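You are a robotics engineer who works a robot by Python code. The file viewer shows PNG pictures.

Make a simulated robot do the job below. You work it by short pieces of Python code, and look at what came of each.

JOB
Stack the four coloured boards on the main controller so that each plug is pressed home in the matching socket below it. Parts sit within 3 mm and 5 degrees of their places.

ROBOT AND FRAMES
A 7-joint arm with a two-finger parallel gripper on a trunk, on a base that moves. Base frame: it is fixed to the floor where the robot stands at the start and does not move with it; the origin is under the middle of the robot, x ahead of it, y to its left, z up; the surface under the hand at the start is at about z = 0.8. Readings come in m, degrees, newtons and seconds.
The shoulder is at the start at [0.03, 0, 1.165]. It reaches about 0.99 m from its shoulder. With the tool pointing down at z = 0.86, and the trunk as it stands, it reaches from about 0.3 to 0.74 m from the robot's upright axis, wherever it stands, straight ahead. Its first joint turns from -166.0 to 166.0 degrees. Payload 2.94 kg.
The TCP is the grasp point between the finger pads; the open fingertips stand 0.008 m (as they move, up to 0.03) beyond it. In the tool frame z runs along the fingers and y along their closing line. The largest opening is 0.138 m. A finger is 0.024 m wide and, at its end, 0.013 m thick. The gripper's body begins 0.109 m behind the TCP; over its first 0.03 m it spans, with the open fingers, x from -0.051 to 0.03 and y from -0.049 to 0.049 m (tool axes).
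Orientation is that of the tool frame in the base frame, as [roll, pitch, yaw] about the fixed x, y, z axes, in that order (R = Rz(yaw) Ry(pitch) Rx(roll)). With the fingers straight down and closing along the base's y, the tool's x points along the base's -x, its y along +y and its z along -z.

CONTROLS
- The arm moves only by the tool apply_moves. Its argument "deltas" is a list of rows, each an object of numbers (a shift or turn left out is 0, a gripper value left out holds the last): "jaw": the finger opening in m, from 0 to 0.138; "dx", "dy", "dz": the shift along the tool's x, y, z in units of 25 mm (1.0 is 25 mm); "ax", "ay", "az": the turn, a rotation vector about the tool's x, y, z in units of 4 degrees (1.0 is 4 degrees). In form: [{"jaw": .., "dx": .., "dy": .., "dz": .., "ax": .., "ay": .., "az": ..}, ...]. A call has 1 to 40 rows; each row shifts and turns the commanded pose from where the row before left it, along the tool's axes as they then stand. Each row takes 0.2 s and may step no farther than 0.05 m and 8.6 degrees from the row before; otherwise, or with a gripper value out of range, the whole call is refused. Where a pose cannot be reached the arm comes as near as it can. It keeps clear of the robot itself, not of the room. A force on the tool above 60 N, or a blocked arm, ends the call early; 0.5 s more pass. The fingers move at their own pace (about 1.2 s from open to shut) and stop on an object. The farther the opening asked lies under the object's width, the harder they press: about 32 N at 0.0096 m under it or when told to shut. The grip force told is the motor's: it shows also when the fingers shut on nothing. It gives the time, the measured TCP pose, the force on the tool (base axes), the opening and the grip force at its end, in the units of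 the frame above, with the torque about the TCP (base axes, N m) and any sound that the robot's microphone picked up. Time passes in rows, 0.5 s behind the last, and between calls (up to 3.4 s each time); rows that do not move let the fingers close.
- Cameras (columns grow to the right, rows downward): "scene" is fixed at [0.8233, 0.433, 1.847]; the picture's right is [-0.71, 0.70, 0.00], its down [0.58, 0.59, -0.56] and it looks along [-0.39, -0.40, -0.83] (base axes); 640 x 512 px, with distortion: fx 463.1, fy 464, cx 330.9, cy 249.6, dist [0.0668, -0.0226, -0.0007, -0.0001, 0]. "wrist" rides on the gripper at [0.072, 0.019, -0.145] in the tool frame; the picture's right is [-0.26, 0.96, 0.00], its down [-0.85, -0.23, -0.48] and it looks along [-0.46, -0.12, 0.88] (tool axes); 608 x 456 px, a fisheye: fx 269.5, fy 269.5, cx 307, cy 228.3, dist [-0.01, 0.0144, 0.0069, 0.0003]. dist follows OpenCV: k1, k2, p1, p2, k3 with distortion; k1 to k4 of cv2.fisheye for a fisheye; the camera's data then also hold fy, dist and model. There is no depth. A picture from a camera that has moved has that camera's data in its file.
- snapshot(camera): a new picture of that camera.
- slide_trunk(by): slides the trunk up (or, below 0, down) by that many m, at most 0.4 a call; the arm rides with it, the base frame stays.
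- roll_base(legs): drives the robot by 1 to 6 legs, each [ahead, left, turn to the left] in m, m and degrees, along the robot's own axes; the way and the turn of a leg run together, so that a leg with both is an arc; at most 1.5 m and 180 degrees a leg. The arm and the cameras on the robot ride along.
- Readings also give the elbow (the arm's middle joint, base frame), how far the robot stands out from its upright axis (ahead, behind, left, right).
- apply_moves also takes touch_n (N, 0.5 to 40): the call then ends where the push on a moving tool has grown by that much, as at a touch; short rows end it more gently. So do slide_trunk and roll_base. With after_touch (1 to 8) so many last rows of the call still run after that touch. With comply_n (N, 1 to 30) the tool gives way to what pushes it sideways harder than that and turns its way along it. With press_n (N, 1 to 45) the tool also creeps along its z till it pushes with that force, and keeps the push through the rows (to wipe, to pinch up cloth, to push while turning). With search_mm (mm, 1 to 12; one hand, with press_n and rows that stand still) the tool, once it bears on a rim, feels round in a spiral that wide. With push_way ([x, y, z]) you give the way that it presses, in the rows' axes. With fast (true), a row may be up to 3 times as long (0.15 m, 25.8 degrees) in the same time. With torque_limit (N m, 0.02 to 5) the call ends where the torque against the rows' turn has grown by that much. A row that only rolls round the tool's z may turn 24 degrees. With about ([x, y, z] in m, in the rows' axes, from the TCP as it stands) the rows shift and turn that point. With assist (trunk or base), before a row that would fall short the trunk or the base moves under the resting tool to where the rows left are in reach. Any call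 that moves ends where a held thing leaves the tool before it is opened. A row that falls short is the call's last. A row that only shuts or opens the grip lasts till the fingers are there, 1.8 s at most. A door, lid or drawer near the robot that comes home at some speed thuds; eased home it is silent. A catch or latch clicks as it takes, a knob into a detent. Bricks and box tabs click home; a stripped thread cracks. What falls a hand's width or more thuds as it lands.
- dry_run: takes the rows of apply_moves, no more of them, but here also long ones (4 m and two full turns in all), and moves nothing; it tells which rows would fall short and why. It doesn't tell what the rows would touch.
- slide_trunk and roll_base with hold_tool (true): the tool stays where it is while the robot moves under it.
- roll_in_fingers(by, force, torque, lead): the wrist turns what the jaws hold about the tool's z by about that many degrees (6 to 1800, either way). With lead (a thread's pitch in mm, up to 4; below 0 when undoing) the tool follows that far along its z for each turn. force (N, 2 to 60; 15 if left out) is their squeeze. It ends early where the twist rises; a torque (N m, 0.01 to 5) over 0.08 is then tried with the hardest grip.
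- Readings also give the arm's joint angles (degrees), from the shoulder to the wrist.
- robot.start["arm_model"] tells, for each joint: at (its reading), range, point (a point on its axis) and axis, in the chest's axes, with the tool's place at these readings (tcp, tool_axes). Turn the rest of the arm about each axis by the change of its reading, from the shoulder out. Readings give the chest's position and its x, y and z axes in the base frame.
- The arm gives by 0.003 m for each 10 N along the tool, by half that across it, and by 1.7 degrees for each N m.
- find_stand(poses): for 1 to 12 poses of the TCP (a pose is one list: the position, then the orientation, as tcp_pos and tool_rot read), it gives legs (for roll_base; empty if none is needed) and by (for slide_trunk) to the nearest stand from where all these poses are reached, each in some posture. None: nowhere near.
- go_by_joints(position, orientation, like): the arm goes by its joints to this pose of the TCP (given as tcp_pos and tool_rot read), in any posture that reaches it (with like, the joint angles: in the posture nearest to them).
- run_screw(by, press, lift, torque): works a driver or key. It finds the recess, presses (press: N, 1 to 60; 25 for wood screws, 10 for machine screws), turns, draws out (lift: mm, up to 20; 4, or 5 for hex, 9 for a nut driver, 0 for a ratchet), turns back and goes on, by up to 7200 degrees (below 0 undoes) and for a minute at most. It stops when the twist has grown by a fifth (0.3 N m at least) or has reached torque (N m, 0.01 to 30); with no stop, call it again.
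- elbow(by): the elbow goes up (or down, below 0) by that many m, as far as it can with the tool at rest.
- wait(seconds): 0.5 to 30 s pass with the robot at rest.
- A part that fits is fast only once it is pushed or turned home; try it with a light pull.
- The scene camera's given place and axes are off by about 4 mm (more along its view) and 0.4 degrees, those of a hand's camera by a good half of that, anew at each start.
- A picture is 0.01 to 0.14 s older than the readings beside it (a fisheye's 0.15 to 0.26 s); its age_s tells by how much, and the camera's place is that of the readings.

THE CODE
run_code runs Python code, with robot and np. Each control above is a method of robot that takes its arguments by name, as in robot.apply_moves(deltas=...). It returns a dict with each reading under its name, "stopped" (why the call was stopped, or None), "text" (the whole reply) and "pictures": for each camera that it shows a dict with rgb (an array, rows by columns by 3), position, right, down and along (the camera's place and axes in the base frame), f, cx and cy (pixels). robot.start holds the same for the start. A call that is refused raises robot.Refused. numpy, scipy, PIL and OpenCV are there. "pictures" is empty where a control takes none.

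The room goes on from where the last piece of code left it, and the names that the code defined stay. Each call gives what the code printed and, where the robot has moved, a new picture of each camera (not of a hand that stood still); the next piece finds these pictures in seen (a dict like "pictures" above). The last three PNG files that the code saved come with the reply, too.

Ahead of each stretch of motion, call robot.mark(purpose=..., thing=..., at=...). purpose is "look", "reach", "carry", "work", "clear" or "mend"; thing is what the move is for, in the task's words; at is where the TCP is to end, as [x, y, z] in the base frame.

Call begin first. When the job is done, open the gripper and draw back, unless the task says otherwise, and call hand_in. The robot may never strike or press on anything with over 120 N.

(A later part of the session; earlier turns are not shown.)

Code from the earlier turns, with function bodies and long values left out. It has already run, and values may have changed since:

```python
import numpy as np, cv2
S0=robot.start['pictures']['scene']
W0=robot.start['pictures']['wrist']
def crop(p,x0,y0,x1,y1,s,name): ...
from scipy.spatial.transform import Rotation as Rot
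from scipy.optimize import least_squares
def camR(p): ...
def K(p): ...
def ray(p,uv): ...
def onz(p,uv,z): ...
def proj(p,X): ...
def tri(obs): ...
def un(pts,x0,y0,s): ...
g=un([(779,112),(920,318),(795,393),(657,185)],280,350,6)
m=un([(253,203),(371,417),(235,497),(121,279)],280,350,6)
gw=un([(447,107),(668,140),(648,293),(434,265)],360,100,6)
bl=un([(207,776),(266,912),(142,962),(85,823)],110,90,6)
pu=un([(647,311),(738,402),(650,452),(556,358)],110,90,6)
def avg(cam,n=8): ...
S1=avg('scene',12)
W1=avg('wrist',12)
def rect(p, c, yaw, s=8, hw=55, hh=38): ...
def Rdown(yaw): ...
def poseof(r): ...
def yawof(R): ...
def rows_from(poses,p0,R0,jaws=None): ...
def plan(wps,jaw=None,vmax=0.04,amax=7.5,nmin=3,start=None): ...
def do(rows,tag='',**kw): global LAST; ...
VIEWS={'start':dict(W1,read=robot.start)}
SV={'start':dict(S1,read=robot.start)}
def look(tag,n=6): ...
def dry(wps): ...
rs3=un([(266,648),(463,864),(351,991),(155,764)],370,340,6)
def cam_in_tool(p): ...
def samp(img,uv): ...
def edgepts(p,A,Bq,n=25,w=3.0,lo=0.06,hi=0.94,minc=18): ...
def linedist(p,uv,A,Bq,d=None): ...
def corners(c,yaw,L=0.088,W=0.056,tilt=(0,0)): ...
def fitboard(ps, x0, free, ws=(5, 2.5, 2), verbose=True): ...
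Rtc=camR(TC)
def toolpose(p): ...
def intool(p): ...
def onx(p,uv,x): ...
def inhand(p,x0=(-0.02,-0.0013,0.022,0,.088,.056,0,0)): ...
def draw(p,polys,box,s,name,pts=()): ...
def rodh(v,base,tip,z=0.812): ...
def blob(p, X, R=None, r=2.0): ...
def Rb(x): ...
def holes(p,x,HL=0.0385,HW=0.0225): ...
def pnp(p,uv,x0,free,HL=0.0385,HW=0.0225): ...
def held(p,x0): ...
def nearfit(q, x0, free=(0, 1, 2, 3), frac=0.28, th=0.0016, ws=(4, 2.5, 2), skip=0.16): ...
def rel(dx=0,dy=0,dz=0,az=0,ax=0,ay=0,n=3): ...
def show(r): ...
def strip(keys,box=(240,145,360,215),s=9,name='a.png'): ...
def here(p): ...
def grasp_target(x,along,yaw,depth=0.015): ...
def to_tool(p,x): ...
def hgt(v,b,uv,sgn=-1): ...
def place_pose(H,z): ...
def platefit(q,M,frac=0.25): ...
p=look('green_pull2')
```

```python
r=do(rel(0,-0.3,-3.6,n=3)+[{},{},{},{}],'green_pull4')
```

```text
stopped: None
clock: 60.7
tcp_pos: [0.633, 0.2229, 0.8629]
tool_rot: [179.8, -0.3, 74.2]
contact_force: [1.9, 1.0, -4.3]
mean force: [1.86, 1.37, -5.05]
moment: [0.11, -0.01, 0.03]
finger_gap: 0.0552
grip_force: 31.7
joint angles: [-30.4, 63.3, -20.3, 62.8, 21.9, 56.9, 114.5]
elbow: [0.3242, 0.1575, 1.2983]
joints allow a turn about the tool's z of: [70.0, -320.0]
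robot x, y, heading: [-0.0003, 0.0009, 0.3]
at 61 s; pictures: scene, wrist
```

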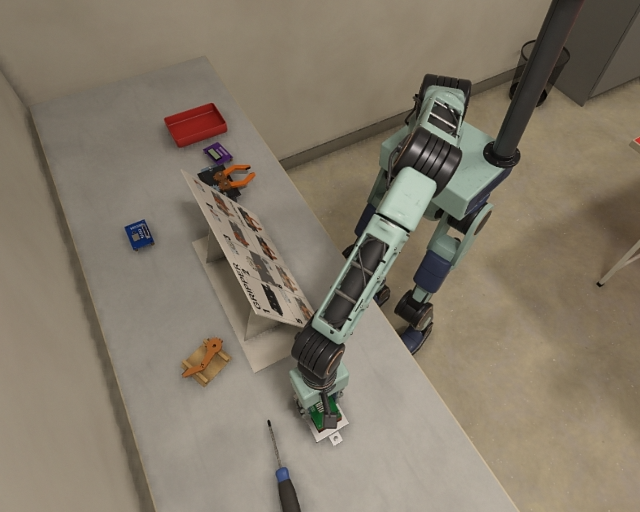

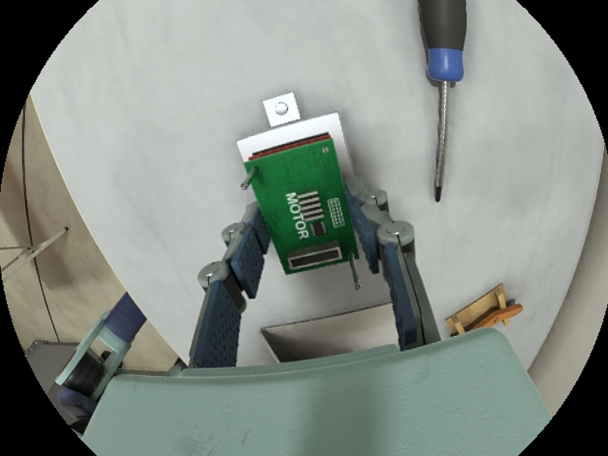

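```python
p=look('green_pull4')
def adj(p,v):
    R=camR(p)@Rot.from_rotvec(v[3:]).as_matrix(); return dict(p,position=np.array(p['position'])+camR(p)@v[:3],right=R[:,0],down=R[:,1],along=R[:,2])
known=[(corners([0.6335,0.220,0.818],254.6),m),(corners([0.465,0.3387,0.8146],255.0),g),(corners([0.5830,0.4590,0.8146],266.4),rs3)]
print([np.round(proj(S0,X)-uv,1).tolist() for X,uv in known])
puw=un([(345,292),(472,229),(527,366),(396,417)],10,140,7)
pairs=[(a,b,0.8146) for a,b in zip(pu[[0,1,3]],puw[[0,1,3]])]
pairs+=[(un([(363,338)],0,0,2)[0],un([(216,627)],0,0,2)[0],None),(un([(508,625)],0,0,2)[0],un([(725,659)],0,0,2)[0],None),(un([(652,666)],0,0,2)[0],un([(696,342)],0,0,2)[0],None)]
X0=np.array([tri([(S0,a),(W0,b)])[0] for a,b,z in pairs])
hoff=Rtc.T@np.array([-0.002,0.0017,0.001])
def res(v):
    s=adj(S0,v[:6]); w=adj(W0,v[6:12]); X=v[12:].reshape(-1,3); o=[v[:3]/[.004,.004,.007],v[3:6]/0.006,(v[6:9]-hoff)/0.0015,v[9:12]/0.003]
    for Xk,uv in known: o.append((proj(s,Xk)-uv).ravel()/0.7)
    o.append((proj(w,known[1][0])-gw).ravel()/0.7)
    for (a,b,z),x in zip(pairs,X):
        o+= [(proj(s,x)[0]-a)/0.5,(proj(w,x)[0]-b)/0.5]
        if z: o.append([(x[2]-z)/0.001])
    return np.concatenate(o)
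o=least_squares(res,np.r_[np.zeros(12),X0.ravel()]); print(o.x[:12],np.abs(o.fun).max()); SC=adj(S1,o.x[:6]); WC=adj(W1,o.x[6:12])
TN=np.array([[np.cos(np.radians(15.3)),-np.sin(np.radians(15.3)),0],[np.sin(np.radians(15.3)),np.cos(np.radians(15.3)),0],[0,0,1]])
print('pts',o.x[12:].reshape(-1,3),'\n n,t',o.x[12:].reshape(-1,3)@TN.T)
for n_,q_ in (('blue',bl),('purple',pu)):
    X=onz(SC,q_,0.8146); d=X[0]-X[1]+X[3]-X[2]; print(n_,X.mean(0),TN@X.mean(0),np.degrees(np.arctan2(d[1],d[0])))
print('edge',onz(SC,[(205,56),(519,511),(283,167),(412,355)],0.8)@TN.T)
print('edge wrist',onz(VIEWS['green_grip'],[(338,0),(371,150),(395,330)],0.801)@TN.T, onz(WC,[(300,93),(150,108),(543,128)],0.8)@TN.T)
print('sign base',onz(SC,[(326,333),(254,372),(192,242)],0.8)@TN.T)
print('feet',onz(WC,un([(430,135),(520,110),(600,90)],0,0,2),0.05)@TN.T)
crop(VIEWS['green_over'],0,200,220,456,5,'a.png'); crop(SV['green_pull4'],320,90,530,380,4,'b.png')
```

```text
[[[3.9, -2.1], [4.1, -1.9], [3.8, -1.6], [3.6, -2.3]], [[5.2, -1.1], [5.4, -0.9], [5.3, -0.4], [5.1, -1.3]], [[4.7, -0.2], [5.1, 0.7], [4.8, 0.9], [4.3, 0.2]]]
[ 0.005  -0.002  -0.0066  0.0027  0.0067  0.0067  0.0012  0.0014 -0.0006  0.0024  0.0013  0.004 ] 1.44300167495073
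pts [[ 0.2831 -0.604   0.8148]
 [ 0.2908 -0.5169  0.8146]
 [ 0.337  -0.6097  0.8146]
 [ 0.5294 -0.3299  1.0757]
 [ 0.6452  0.0639  1.069 ]
 [ 0.4991  0.1057  0.8099]] 
 n,t [[ 0.4324 -0.5079  0.8148]
 [ 0.4168 -0.4218  0.8146]
 [ 0.4859 -0.4991  0.8146]
 [ 0.5977 -0.1785  1.0757]
 [ 0.6055  0.2319  1.069 ]
 [ 0.4536  0.2337  0.8099]]
blue [ 0.6564 -0.4645  0.8146] [ 0.7557 -0.2748  0.8146] -105.75580499817134
purple [ 0.3132 -0.5633  0.8146] [ 0.4508 -0.4607  0.8146] -94.82807445063169
edge [[ 0.2936 -0.9682  0.8   ]
 [ 0.3077  0.7392  0.8   ]
 [ 0.2948 -0.3199  0.8   ]
 [ 0.303   0.3792  0.8   ]]
edge wrist [[0.3053 0.3191 0.801 ]
 [0.3085 0.4207 0.801 ]
 [0.3084 0.6056 0.801 ]] [[ 0.3025  0.142   0.8   ]
 [ 0.3023 -0.1698  0.8   ]
 [ 0.3078  0.7351  0.8   ]]
sign base [[ 0.4526  0.2295  0.8   ]
 [ 0.6448  0.2303  0.8   ]
 [ 0.6397 -0.1899  0.8   ]]
feet [[ 0.1433 -0.2692  0.05  ]
 [ 0.1049 -0.0552  0.05  ]
 [ 0.0647  0.1245  0.05  ]]
at 61 s; pictures: a.png, b.png
```

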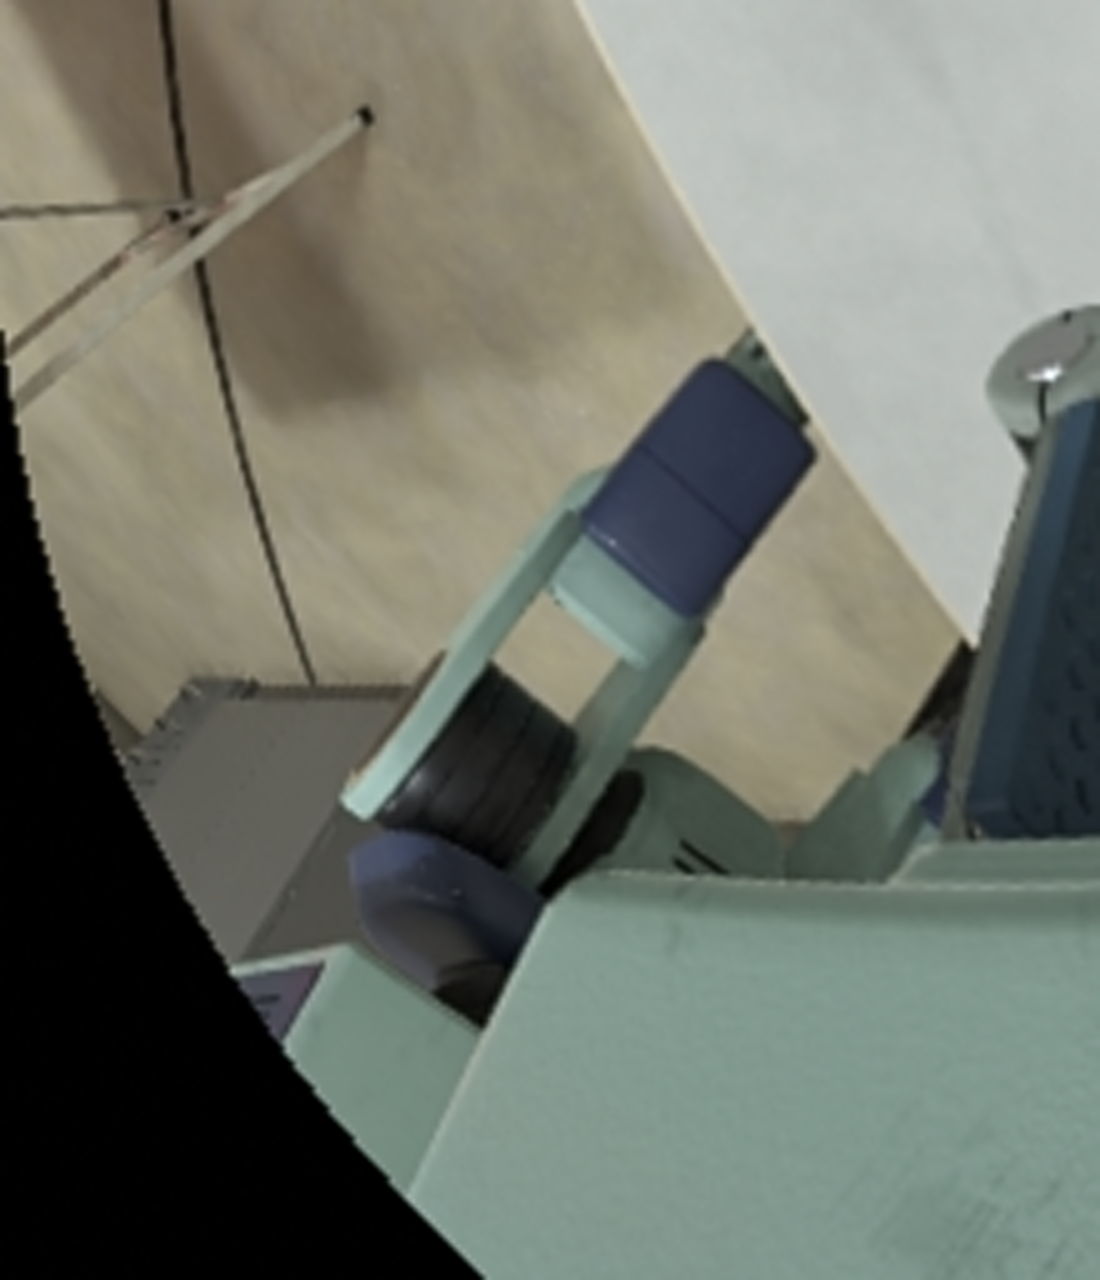

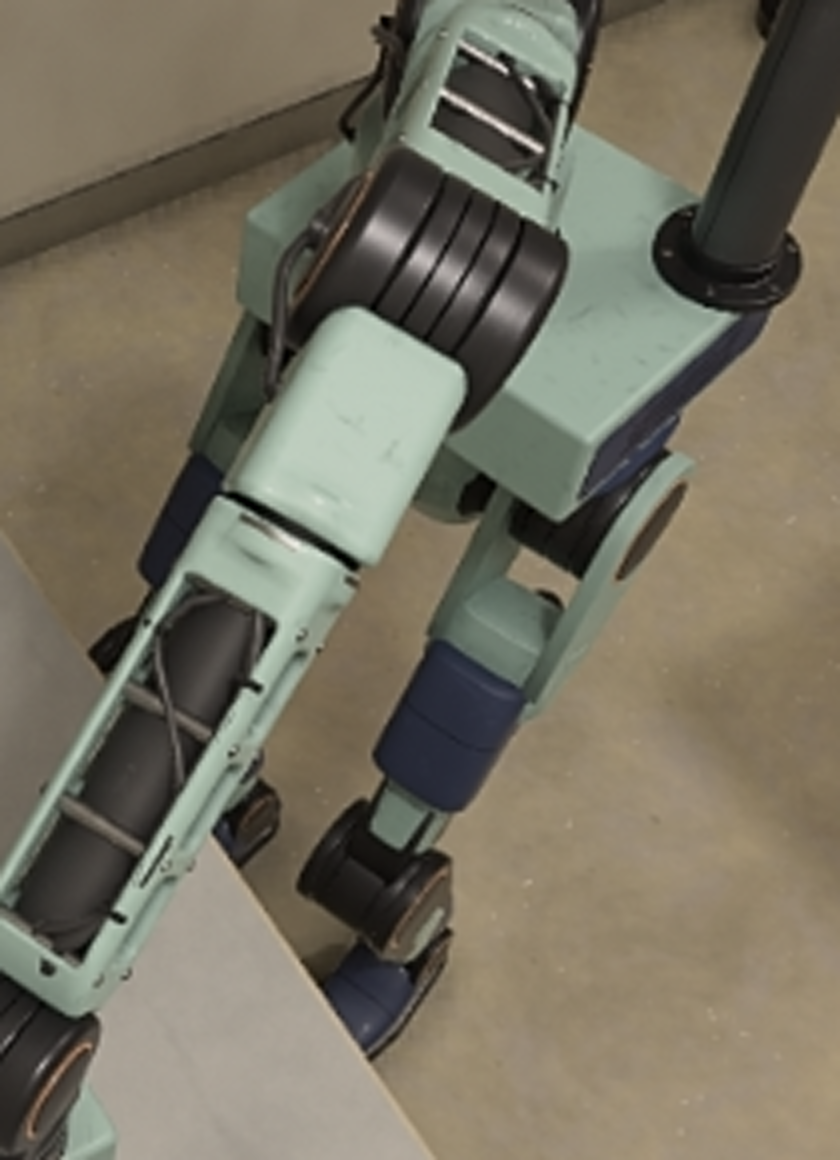

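```python
def NT(n,t,z,yaw): return (*(TN.T@np.array([n,t,z])),yaw)
t,R=here(p); t[2]+=0.003; R=Rdown(74.15)
rows,Q=plan([(t[0],t[1],0.895,74.15),(t[0],t[1],0.925,74.15),NT(0.52,0.345,1.08,74.2),NT(0.50,0.22,1.15,74.2),NT(0.50,-0.01,1.16,74.3)],start=(t,R),vmax=0.045)
print(np.c_[Q[:,:3]@TN.T]); print(robot.dry_run(deltas=rows)['text'])
robot.mark(purpose='clear',thing='green board',at=[t[0],t[1],0.925])
do([dict(jaw=0.072)],'green_open')
robot.mark(purpose='reach',thing='blue board',at=[0.6525,-0.479,0.830])
r=do(rows+[{},{}],'blue_way')
p=look('blue_way'); crop(SV['blue_way'],280,370,370,460,10,'a.png')
```

```text
[[ 0.5526  0.3813  0.8799]
 [ 0.5526  0.3813  0.9086]
 [ 0.5511  0.38    0.9516]
 [ 0.5443  0.3737  0.9936]
 [ 0.5342  0.3633  1.0341]
 [ 0.5224  0.3486  1.0728]
 [ 0.5125  0.3226  1.1051]
 [ 0.5065  0.2869  1.1282]
 [ 0.5023  0.2472  1.1444]
 [ 0.4989  0.205   1.1513]
 [ 0.4967  0.1621  1.1546]
 [ 0.4956  0.1191  1.157 ]
 [ 0.4958  0.076   1.1587]
 [ 0.4973  0.033   1.1597]
 [ 0.4989  0.0043  1.16  ]
 [ 0.5    -0.01    1.16  ]]
every row is in reach
stopped: None
clock: 62.1
tcp_pos: [0.6332, 0.223, 0.8631]
tool_rot: [179.8, -0.4, 74.2]
contact_force: [-0.3, 0.4, -0.1]
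mean force: [-0.06, -0.13, -0.09]
moment: [-0.02, -0.02, 0.01]
finger_gap: 0.072
grip_force: 0.0
joint angles: [-30.3, 63.5, -20.2, 62.5, 21.9, 57.1, 114.6]
elbow: [0.3278, 0.161, 1.2964]
joints allow a turn about the tool's z of: [70.0, -320.0]
robot x, y, heading: [-0.0003, 0.0009, 0.3]
stopped: None
clock: 65.8
tcp_pos: [0.4767, -0.1399, 1.1585]
tool_rot: [179.8, -0.2, 74.3]
contact_force: [0.6, -0.3, 0.0]
mean force: [0.06, 0.29, -0.21]
moment: [-0.02, -0.01, 0.03]
finger_gap: 0.072
grip_force: 0.0
joint angles: [-10.8, 17.0, -35.2, 93.3, 10.4, 72.8, 79.6]
elbow: [0.1636, 0.0054, 1.5029]
joints allow a turn about the tool's z of: [130.0, -260.0]
robot x, y, heading: [-0.0003, 0.0009, 0.3]
at 66 s; pictures: scene, wrist, a.png
```

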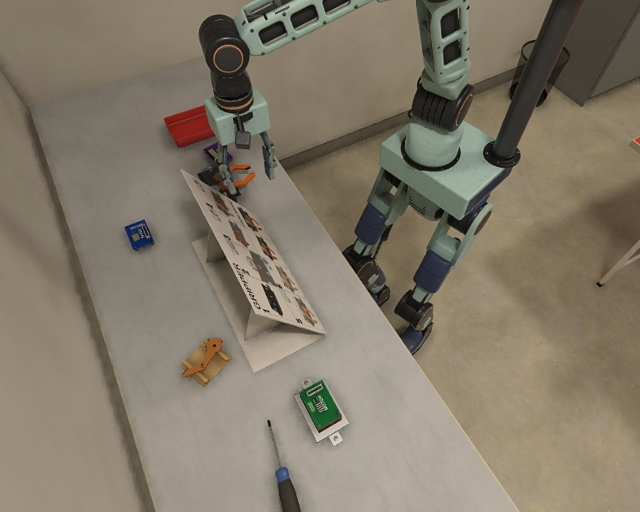

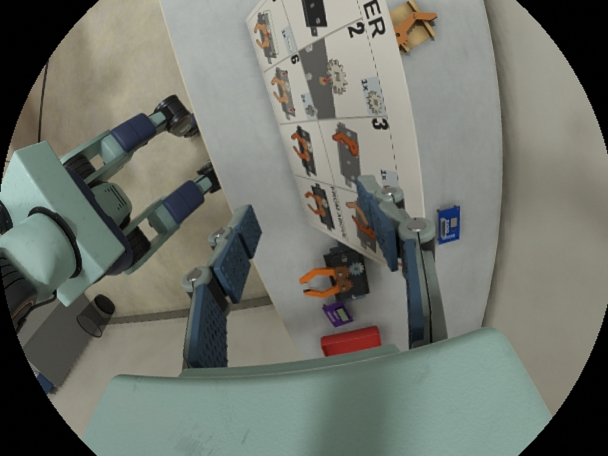

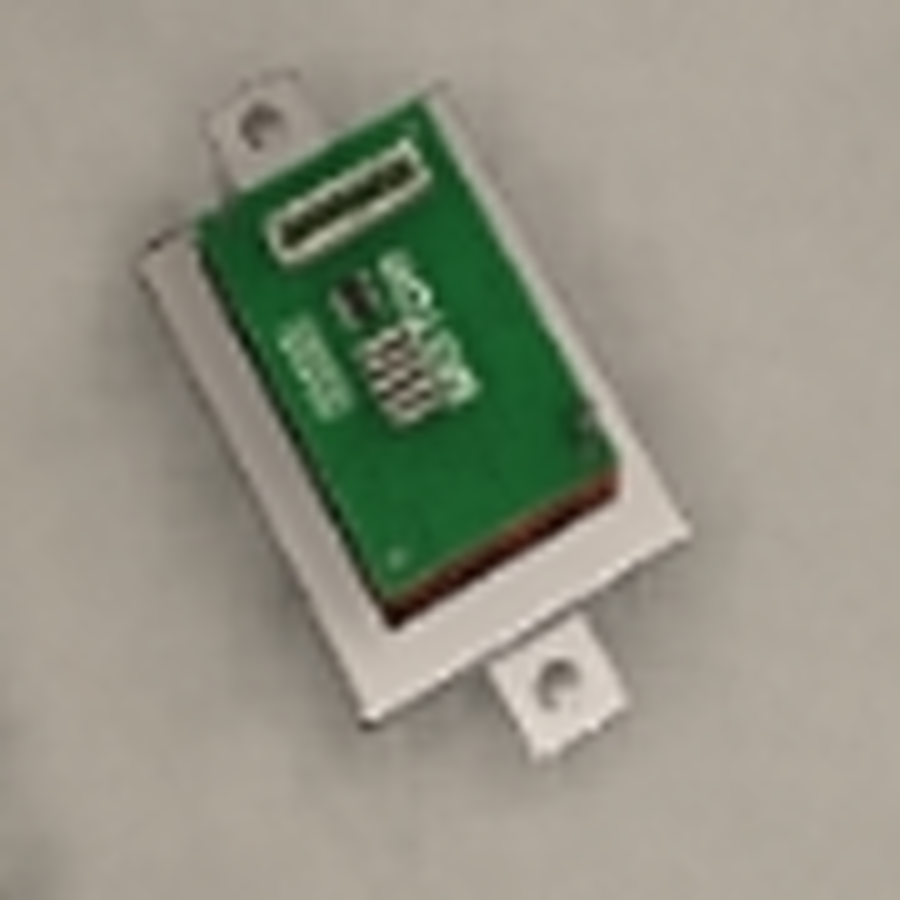

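```python
xb=fitboard([p],[0.6564,-0.4645,0.8156,254.3,.088,.056,0,0],[0,1,3],ws=(6,4,2.5,2)); print(TN@xb[:3])
xpu=fitboard([p],[0.3132,-0.5633,0.8156,265.2,.088,.056,0,0],[0,1,3],ws=(4,2.5,2)); print(TN@xpu[:3])
k=tri([(p,(176,116)),(SC,(415,310))]); print('left knee',k,TN@k[0])
print('sign top',tri([(p,(427,262)),(SC,(181,169))]))
crop(p,280,180,480,360,6,'a.png')
```

```text
fit [  0.6584  -0.4627   0.8156 253.9515   0.088    0.056    0.       0.    ] n 92 inl 77 med 0.097
[ 0.7571 -0.2726  0.8156]
fit [  0.3167  -0.5627   0.8156 265.2866   0.088    0.056    0.       0.    ] n 85 inl 63 med 0.137
[ 0.4539 -0.4592  0.8156]
left knee (array([0.0937, 0.1303, 0.3899]), [array([-0.8,  0.5]), array([-0.7,  0.7])]) [0.056  0.1505 0.3899]
sign top (array([ 0.543 , -0.2835,  1.1022]), [array([ 6.4, 11. ]), array([4.2, 5.1])])
at 66 s; pictures: a.png
```

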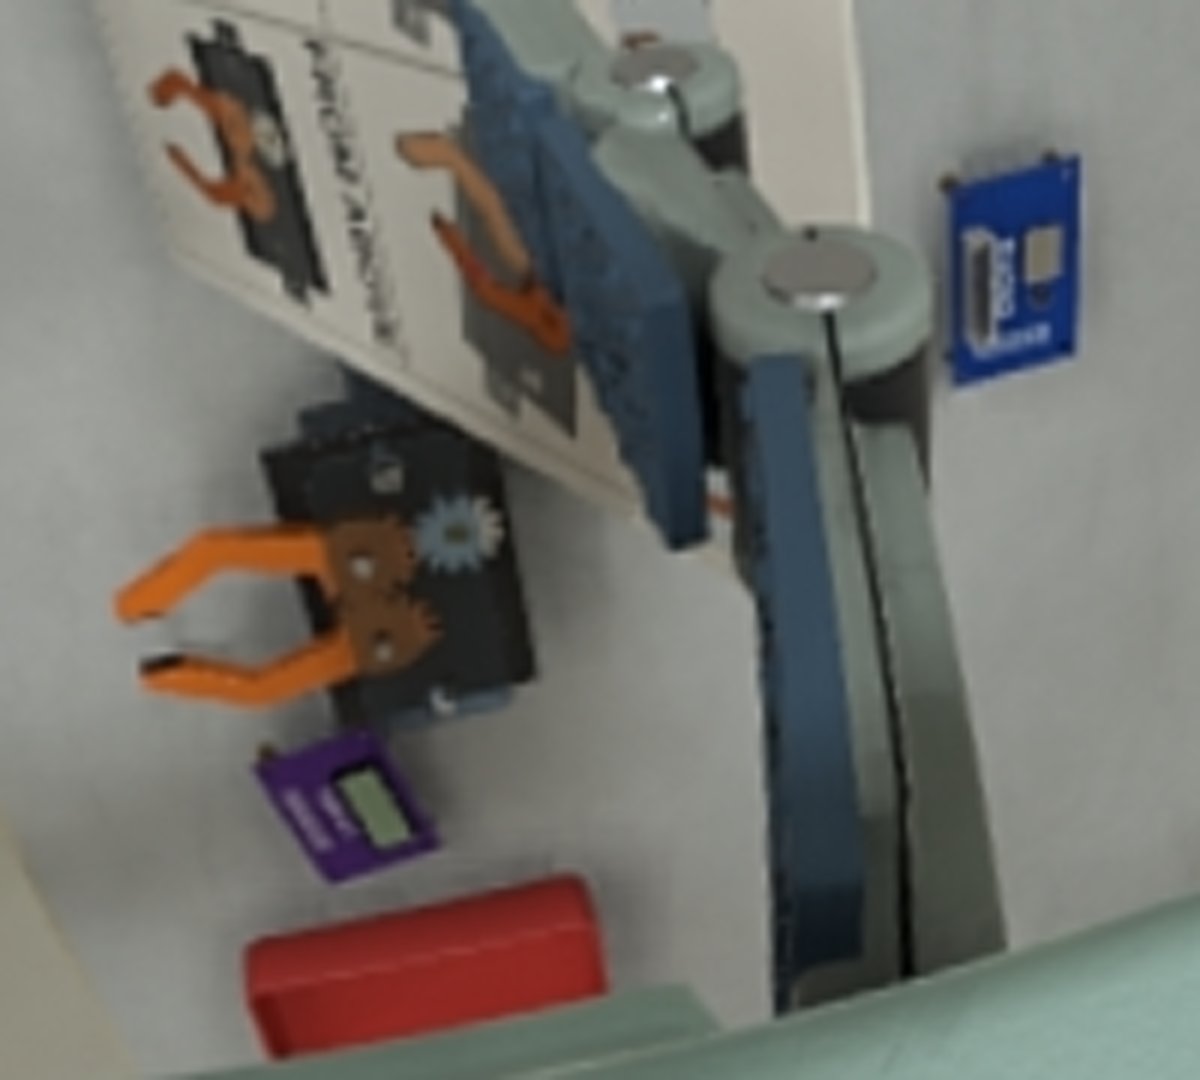

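```python
LAST=robot.roll_base(legs=[[-0.031,-0.282,0]]); print(LAST['stopped']); print(LAST['text'])
print(TN@np.array(LAST['chest position']),TN@np.array(LAST['tcp_pos']))
p=look('blue_way2')
xb=fitboard([p],xb,[0,1,3],ws=(8,5,2.5,2)); print(TN@xb[:3])
crop(p,0,0,608,456,2,'a.png')
```

```text
None
clock: 68.7
tcp_pos: [0.447, -0.4246, 1.1573]
tool_rot: [179.8, -0.3, 74.5]
contact_force: [-0.1, -0.7, -0.2]
moment: [0.03, -0.02, -0.02]
finger_gap: 0.072
grip_force: 0.1
joint angles: [-10.9, 17.0, -35.2, 93.4, 10.3, 72.7, 79.7]
elbow: [0.1314, -0.2807, 1.5026]
trunk travel left (down, up): [-0.385, 0.069]
robot x, y, heading: [-0.0331, -0.2859, 0.5]
stands out: [0.536, 0.283, 0.283, 0.283]
chest position: [-0.0299, -0.287, 1.1643]
chest axes: [[1.0, 0.0051, 0.0003], [-0.0051, 1.0, 0.0007], [-0.0003, -0.0007, 1.0]]
[ 0.0469 -0.2847  1.1643] [ 0.5432 -0.2916  1.1573]
fit [  0.6561  -0.4667   0.8156 253.9924   0.088    0.056    0.       0.    ] n 91 inl 77 med 0.129
[ 0.756  -0.2771  0.8156]
at 69 s; pictures: scene, wrist, a.png
```

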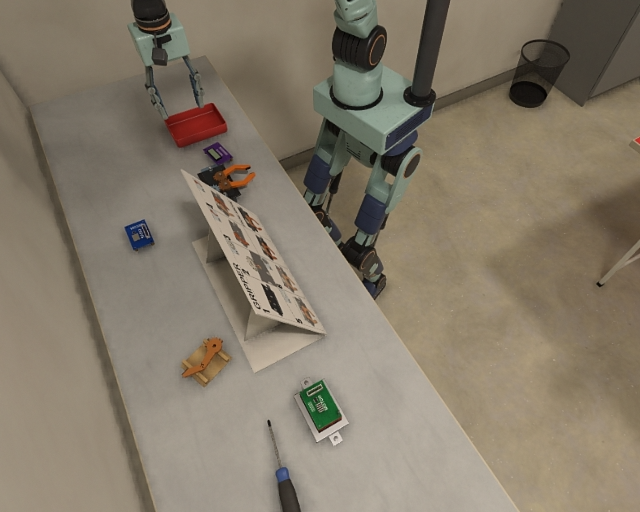

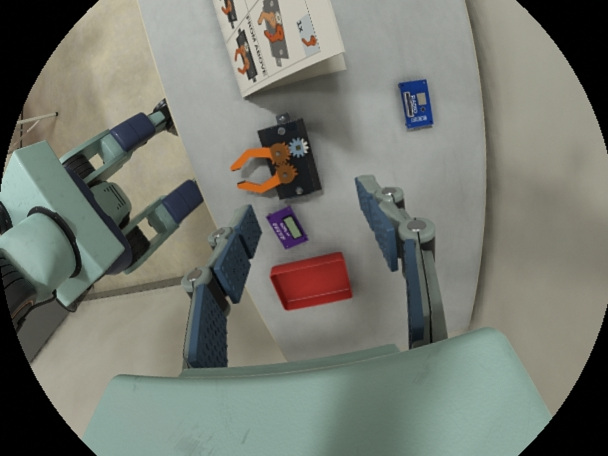

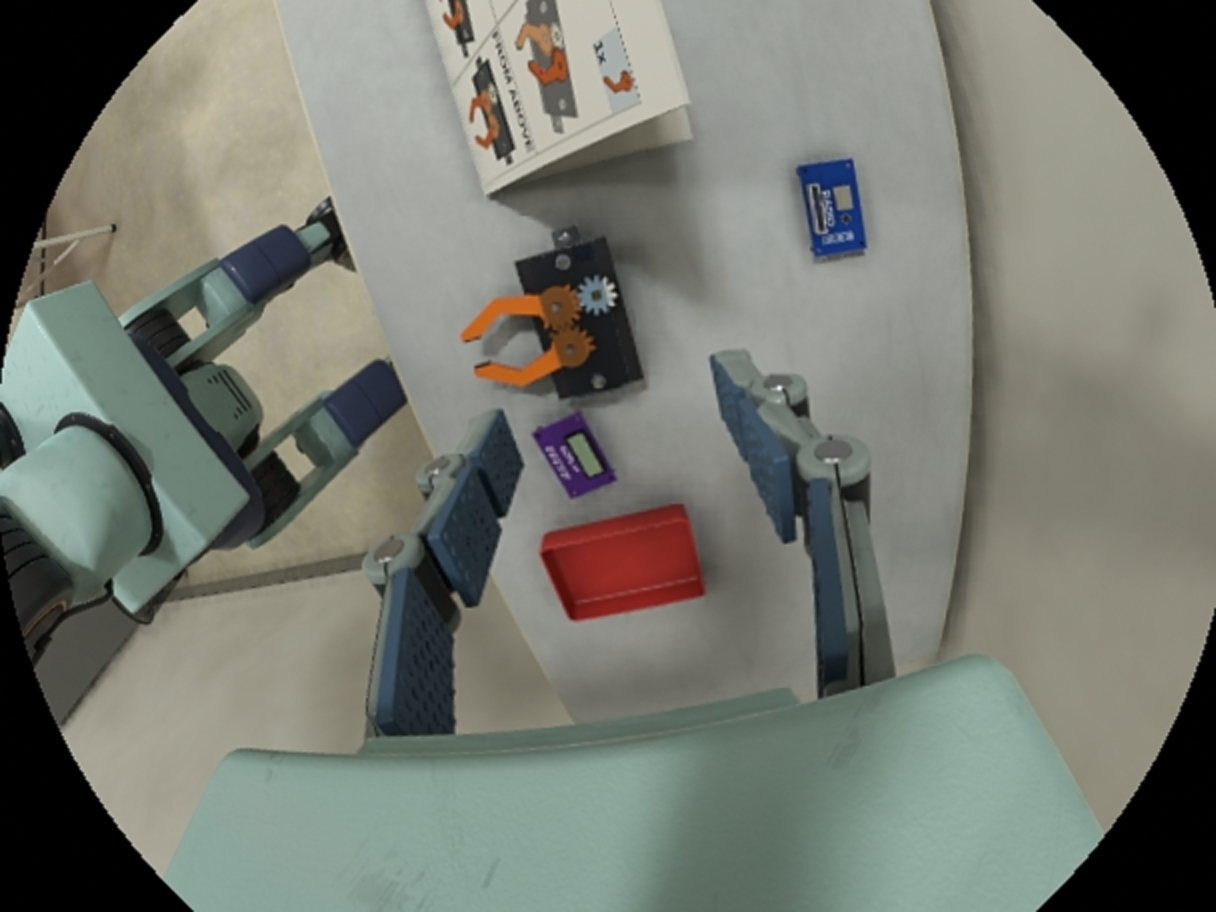

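```python
tg=grasp_target(np.array([0.6565,-0.4655,0.8156]),-0.015,74.0); t,R=here(p)
rows,Q=plan([NT(0.68,-0.295,1.06,74.2),(tg[0],tg[1],0.868,74.0)],start=(t,Rdown(yawof(R))))
print(Q[:,:3]@TN.T); print(robot.dry_run(deltas=rows+[dict(dz=1.6)])['text'])
r=do(rows+[{},{},{}],'blue_pre')
p=look('blue_pre'); print(toolpose(p)[0])
G=fitboard([intool(p)],to_tool(p,xb),[0,1,2,3],ws=(8,5,2.5,2)); G=held(p,G)
crop(p,215,90,395,280,6,'a.png')
```

```text
[[ 0.5547 -0.2929  1.1522]
 [ 0.5774 -0.2935  1.1412]
 [ 0.6103 -0.2943  1.1223]
 [ 0.641  -0.2948  1.1001]
 [ 0.6685 -0.2951  1.0741]
 [ 0.6913 -0.2948  1.0438]
 [ 0.711  -0.2946  1.0114]
 [ 0.7277 -0.2943  0.9774]
 [ 0.7412 -0.294   0.9419]
 [ 0.7512 -0.2935  0.9054]
 [ 0.7559 -0.293   0.8805]
 [ 0.7576 -0.2928  0.868 ]]
every row is in reach
stopped: None
clock: 71.8
tcp_pos: [0.6556, -0.4793, 0.8696]
tool_rot: [179.8, -0.4, 74.1]
contact_force: [-0.6, -0.1, -1.0]
mean force: [0.02, -0.05, -0.35]
moment: [0.01, 0.02, 0.01]
finger_gap: 0.072
grip_force: 0.0
joint angles: [7.8, 71.8, -24.8, 44.7, 25.9, 67.3, 79.7]
elbow: [0.3428, -0.3498, 1.2486]
joints allow a turn about the tool's z of: [100.0, -270.0]
robot x, y, heading: [-0.0296, -0.2859, 0.3]
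[ 0.656  -0.4809  0.8709]
fit [ 0.018  -0.0027  0.0562 -0.3896  0.088   0.056   0.      0.    ] n 86 inl 71 med 0.159
holes in board [[38.2, -21.79], [-38.36, -21.66], [-38.28, 22.57], [38.24, 22.74]] r [2.15 1.95 2.13 1.87]
pnp [ 0.0184 -0.002   0.0544 -0.3351  0.088   0.056   0.3392  0.4753] [ 0.   -0.03 -0.06  0.    0.08 -0.03 -0.02  0.06]
pnp [ 0.0184 -0.002   0.0547 -0.3906  0.088   0.056   0.      0.    ] [ 0.09 -0.08 -0.05 -0.01  0.1   0.05 -0.14  0.04]
at 72 s; pictures: scene, wrist, a.png
```

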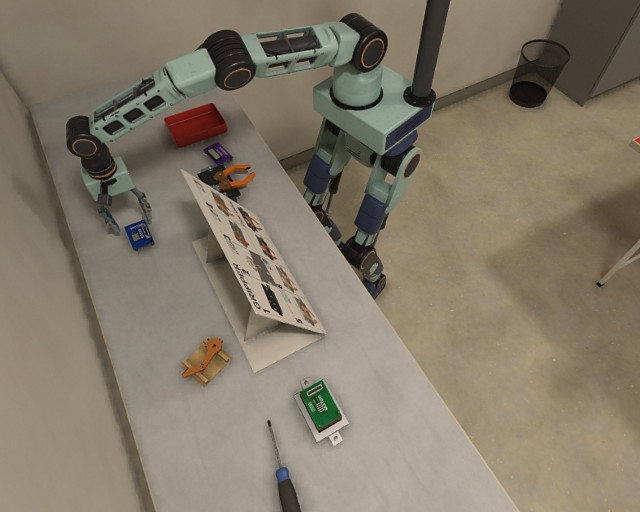

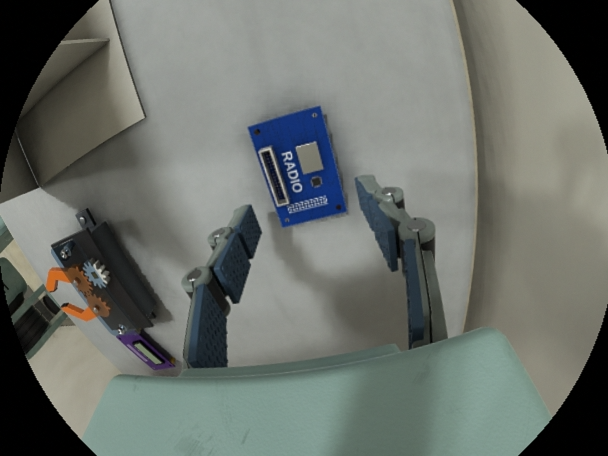

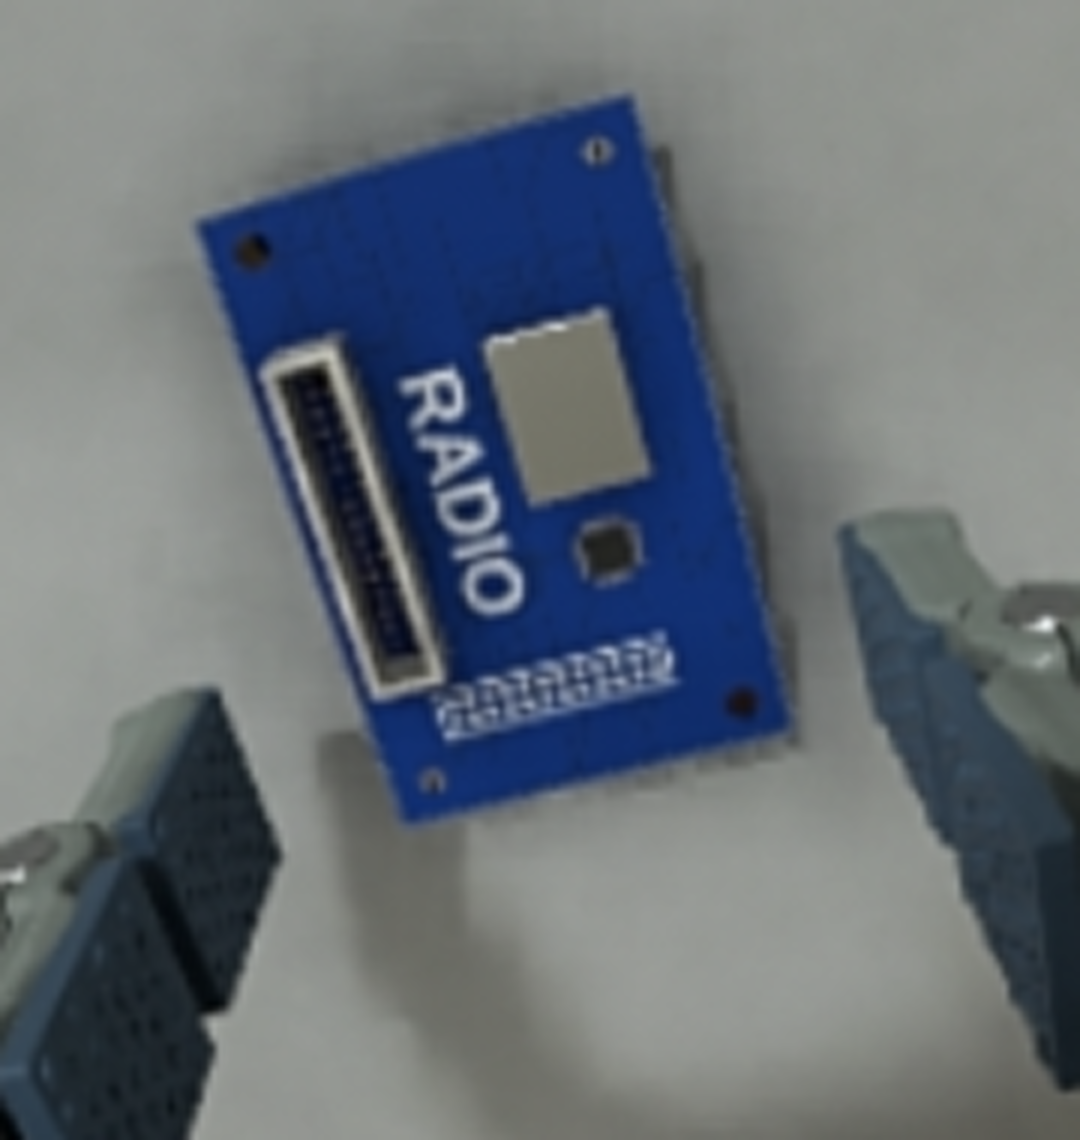

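```python
r=do(rel(1.4,-0.3,40,az=-0.3,ax=0.15,ay=-0.25,n=4)+[{},dict(jaw=0.044),{}],'blue_grip')
p=look('blue_grip'); print(toolpose(p)[0])
G=fitboard([intool(p)],[0.017,-0.0017,0.015,0,.088,.056,0,0],[0,1,2,3]); H=held(p,G)
crop(p,205,90,395,280,6,'a.png')
```

```text
stopped: None
clock: 73.9
tcp_pos: [0.6544, -0.4788, 0.83]
tool_rot: [-180.0, 0.2, 73.9]
contact_force: [0.0, 0.0, -0.7]
mean force: [0.23, -0.01, 0.03]
moment: [-0.02, -0.04, 0.0]
finger_gap: 0.0557
grip_force: 31.6
joint angles: [8.0, 75.8, -24.3, 43.3, 26.0, 64.8, 80.2]
elbow: [0.3511, -0.3474, 1.2236]
joints allow a turn about the tool's z of: [100.0, -270.0]
robot x, y, heading: [-0.0296, -0.2859, 0.3]
[ 0.6556 -0.4788  0.8293]
fit [ 0.0172 -0.0019  0.0165  0.3401  0.088   0.056   0.      0.    ] n 98 inl 57 med 0.235
holes in board [[38.62, -22.28], [-38.22, -22.35], [-38.12, 22.49], [38.66, 22.49]] r [2.21 2.02 2.09 1.85]
pnp [ 0.0181 -0.0015  0.0142  0.431   0.088   0.056   0.5185  0.5423] [-0.06 -0.08  0.2   0.03 -0.16  0.04  0.02  0.01]
pnp [ 0.0181 -0.0016  0.0145  0.3482  0.088   0.056   0.      0.    ] [ 0.1  -0.18  0.24 -0.01 -0.12  0.22 -0.2  -0.02]
at 74 s; pictures: scene, wrist, a.png
```

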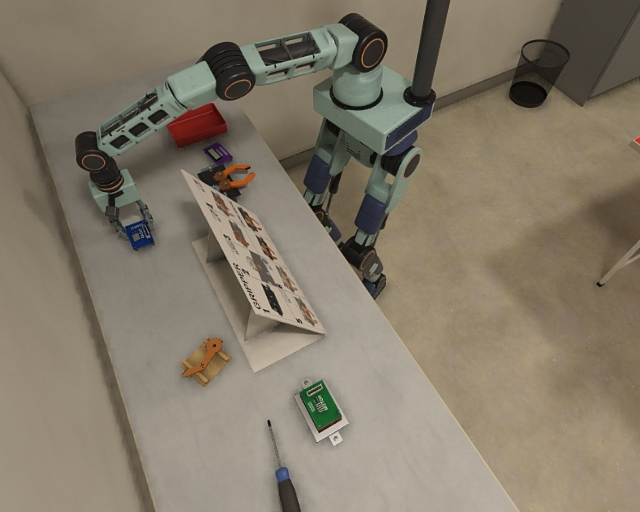

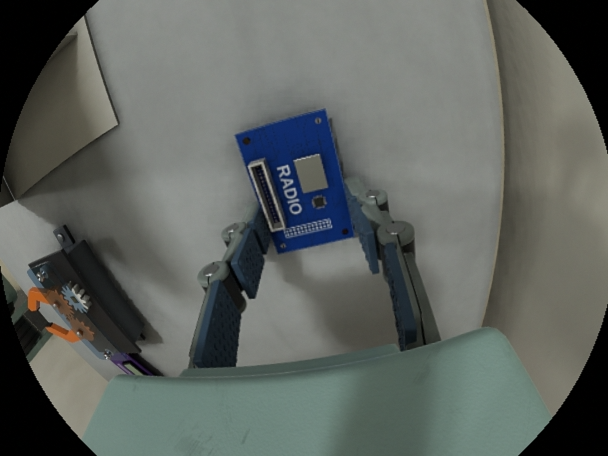

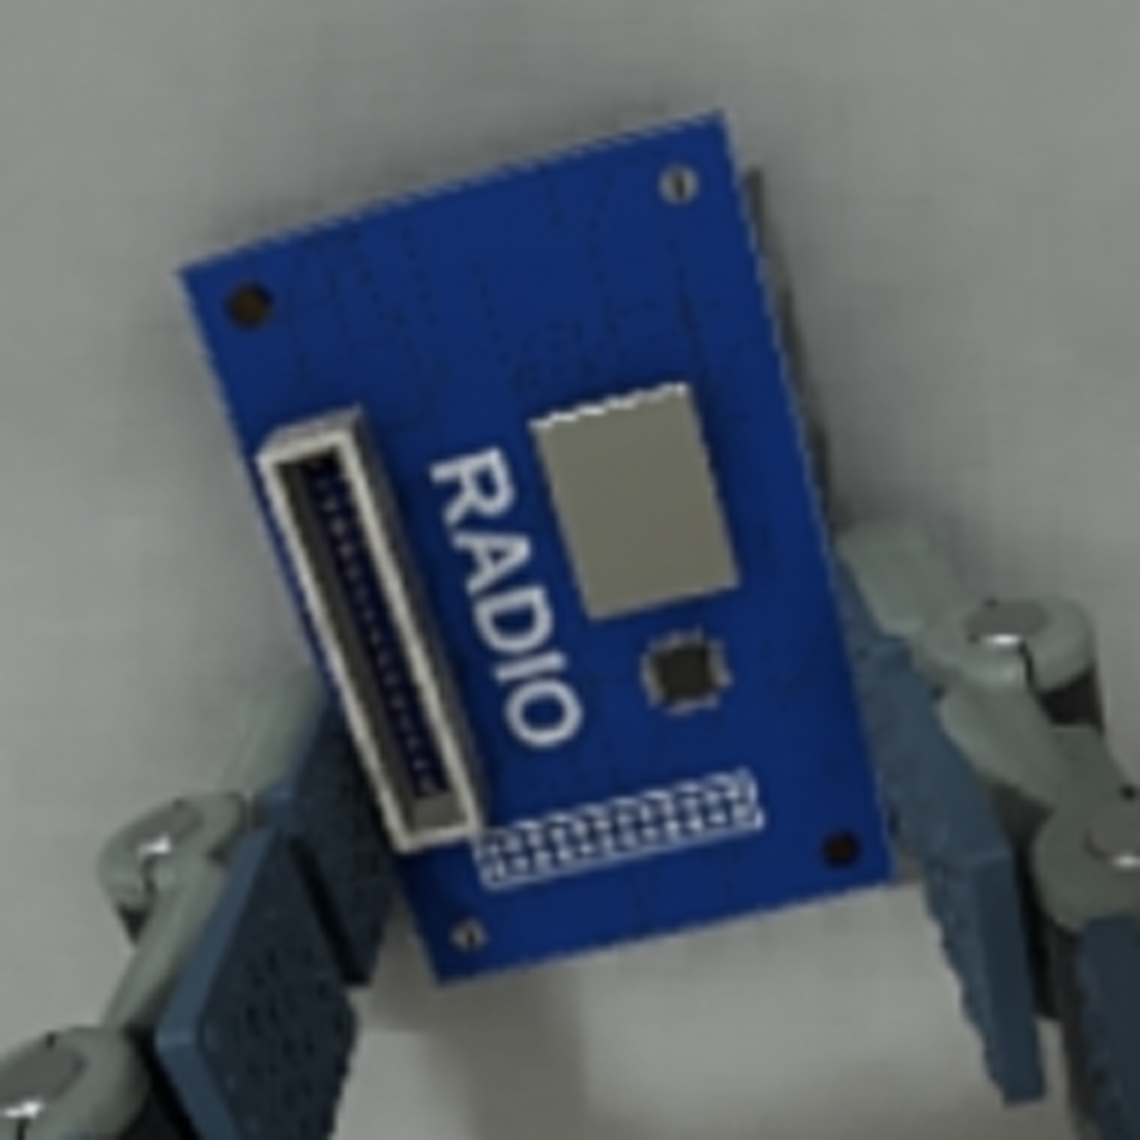

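```python
Hblue=H.copy(); C0=np.array([0.6323,0.2224,0]); pp=place_pose(H,0.930); t,R=here(p)
robot.mark(purpose='carry',thing='blue board',at=[pp[0],pp[1],0.878])
rows,Q=plan([NT(0.754,-0.291,0.87,73.9),NT(0.68,-0.295,1.06,74.2),NT(0.55,-0.285,1.16,74.6)],start=(t,Rdown(73.9)))
print(robot.dry_run(deltas=rows)['text'])
r=do(rows+[{}],'blue_up')
if r['stopped'] is None and r['tcp_pos'][2]>1.15:
    d=TN.T@np.array([-0.01,0.235,0]); LAST=robot.roll_base(legs=[[float(d[0]),float(d[1]),0]]); show(LAST)
print(TN@np.array(LAST['chest position']),TN@np.array(LAST['tcp_pos']))
p=look('blue_back'); H=held(p,H)
```

```text
every row is in reach
stopped: None
clock: 77.0
tcp_pos: [0.4574, -0.4185, 1.1584]
tool_rot: [-179.9, 0.0, 75.1]
contact_force: [0.8, -0.1, -1.1]
moment: [-0.02, 0.02, -0.03]
finger_gap: 0.0557
grip_force: 32.3
joint angles: [-11.3, 18.4, -35.2, 91.6, 10.8, 73.5, 79.7]
elbow: [0.1419, -0.2786, 1.4944]
joints allow a turn about the tool's z of: [130.0, -260.0]
robot x, y, heading: [-0.0295, -0.2859, 0.3]
stopped: None
clock: 79.4
tcp_pos: [0.509, -0.192, 1.1585]
tool_rot: [-179.9, 0.2, 75.2]
contact_force: [0.4, 0.2, -0.4]
moment: [-0.03, 0.01, -0.02]
finger_gap: 0.0557
grip_force: 32.2
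joint angles: [-11.3, 18.4, -35.2, 91.6, 10.7, 73.4, 79.8]
elbow: [0.1939, -0.0486, 1.499]
robot x, y, heading: [0.0256, -0.0623, 0.5]
[ 0.0368 -0.0523  1.1665] [ 0.5416 -0.0509  1.1585]
holes in board [[37.95, -22.08], [-38.12, -22.08], [-37.85, 22.18], [37.93, 22.14]] r [2.25 1.9  2.09 1.81]
pnp [ 0.0181 -0.0014  0.0141  0.3981  0.088   0.056   0.7102  0.4626] [-0.02  0.01  0.13  0.01 -0.14  0.05  0.02 -0.06]
pnp [ 0.0181 -0.0015  0.0144  0.3086  0.088   0.056   0.      0.    ] [ 0.12 -0.09  0.17 -0.09 -0.08  0.27 -0.19 -0.08]
at 79 s; pictures: scene, wrist
```

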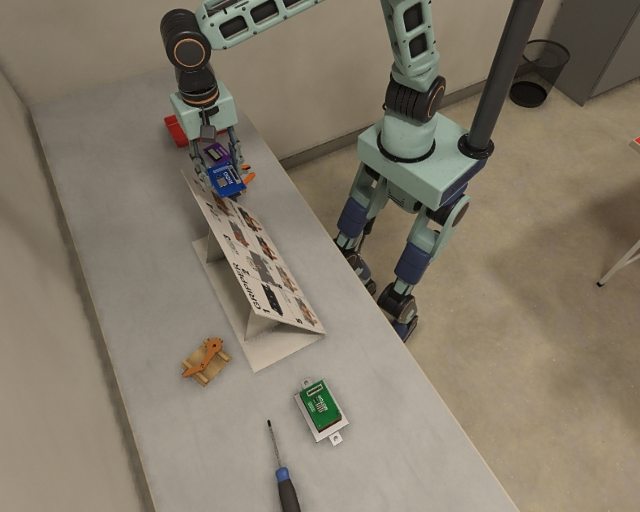

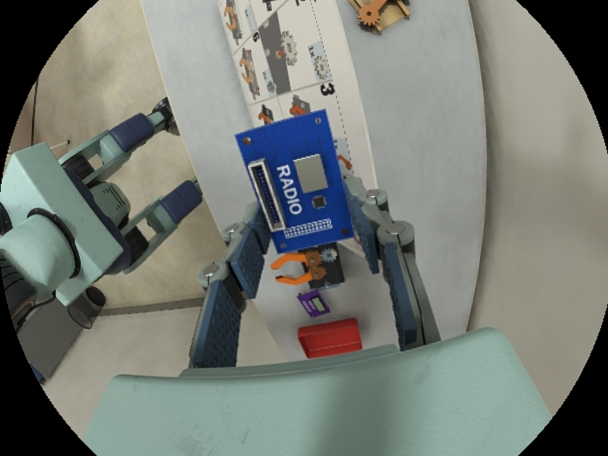

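```python
t,R=here(p); pp=place_pose(H,0.929)
rows,Q=plan([NT(0.50,0.21,1.15,74.9),NT(0.52,0.335,1.08,74.9),pp],start=(t,Rdown(yawof(R))),vmax=0.045)
print(Q[:,:3]@TN.T); print(robot.dry_run(deltas=rows+[dict(dz=2.4)])['text'])
r=do(rows+[{},{},{}],'blue_over')
p=look('blue_over'); q=intool(p); print(pp,toolpose(p)[0]); H=held(p,H)
crop(p,205,60,395,280,6,'a.png')
```

```text
[[ 0.5378 -0.0374  1.1585]
 [ 0.5308 -0.0088  1.1584]
 [ 0.5217  0.0343  1.1578]
 [ 0.5142  0.0777  1.1567]
 [ 0.5082  0.1214  1.1551]
 [ 0.5035  0.1652  1.1529]
 [ 0.5001  0.2091  1.1501]
 [ 0.5008  0.2518  1.1399]
 [ 0.5061  0.2912  1.121 ]
 [ 0.5149  0.3251  1.0945]
 [ 0.5273  0.3435  1.0569]
 [ 0.5374  0.3537  1.0152]
 [ 0.5457  0.36    0.9724]
 [ 0.5505  0.3625  0.9435]
 [ 0.5527  0.3633  0.929 ]]
every row is in reach
stopped: None
clock: 83.0
tcp_pos: [0.6284, 0.2052, 0.928]
tool_rot: [-179.9, 0.0, 74.6]
contact_force: [-0.3, 0.0, 0.0]
mean force: [0.21, -0.31, -0.63]
moment: [-0.03, -0.04, 0.03]
finger_gap: 0.0557
grip_force: 31.6
joint angles: [-34.0, 56.1, -18.4, 65.0, 17.4, 61.5, 120.8]
elbow: [0.317, 0.1119, 1.3381]
joints allow a turn about the tool's z of: [60.0, -330.0]
robot x, y, heading: [0.0255, -0.0628, 0.5]
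(np.float64(0.6290012702146062), np.float64(0.20452573486814224), 0.929, np.float64(74.80859241168892)) [0.6295 0.2061 0.9288]
holes in board [[37.9, -22.07], [-38.07, -22.12], [-37.96, 22.11], [37.89, 22.1]] r [2.24 1.92 2.09 1.83]
pnp [ 0.0181 -0.0014  0.0141  0.3801  0.088   0.056   0.4364  0.4224] [-0.03 -0.03  0.15  0.02 -0.13  0.04  0.02 -0.02]
pnp [ 0.0181 -0.0015  0.0143  0.3136  0.088   0.056   0.      0.    ] [ 0.09 -0.11  0.18 -0.02 -0.1   0.19 -0.15 -0.05]
at 83 s; pictures: scene, wrist, a.png
```

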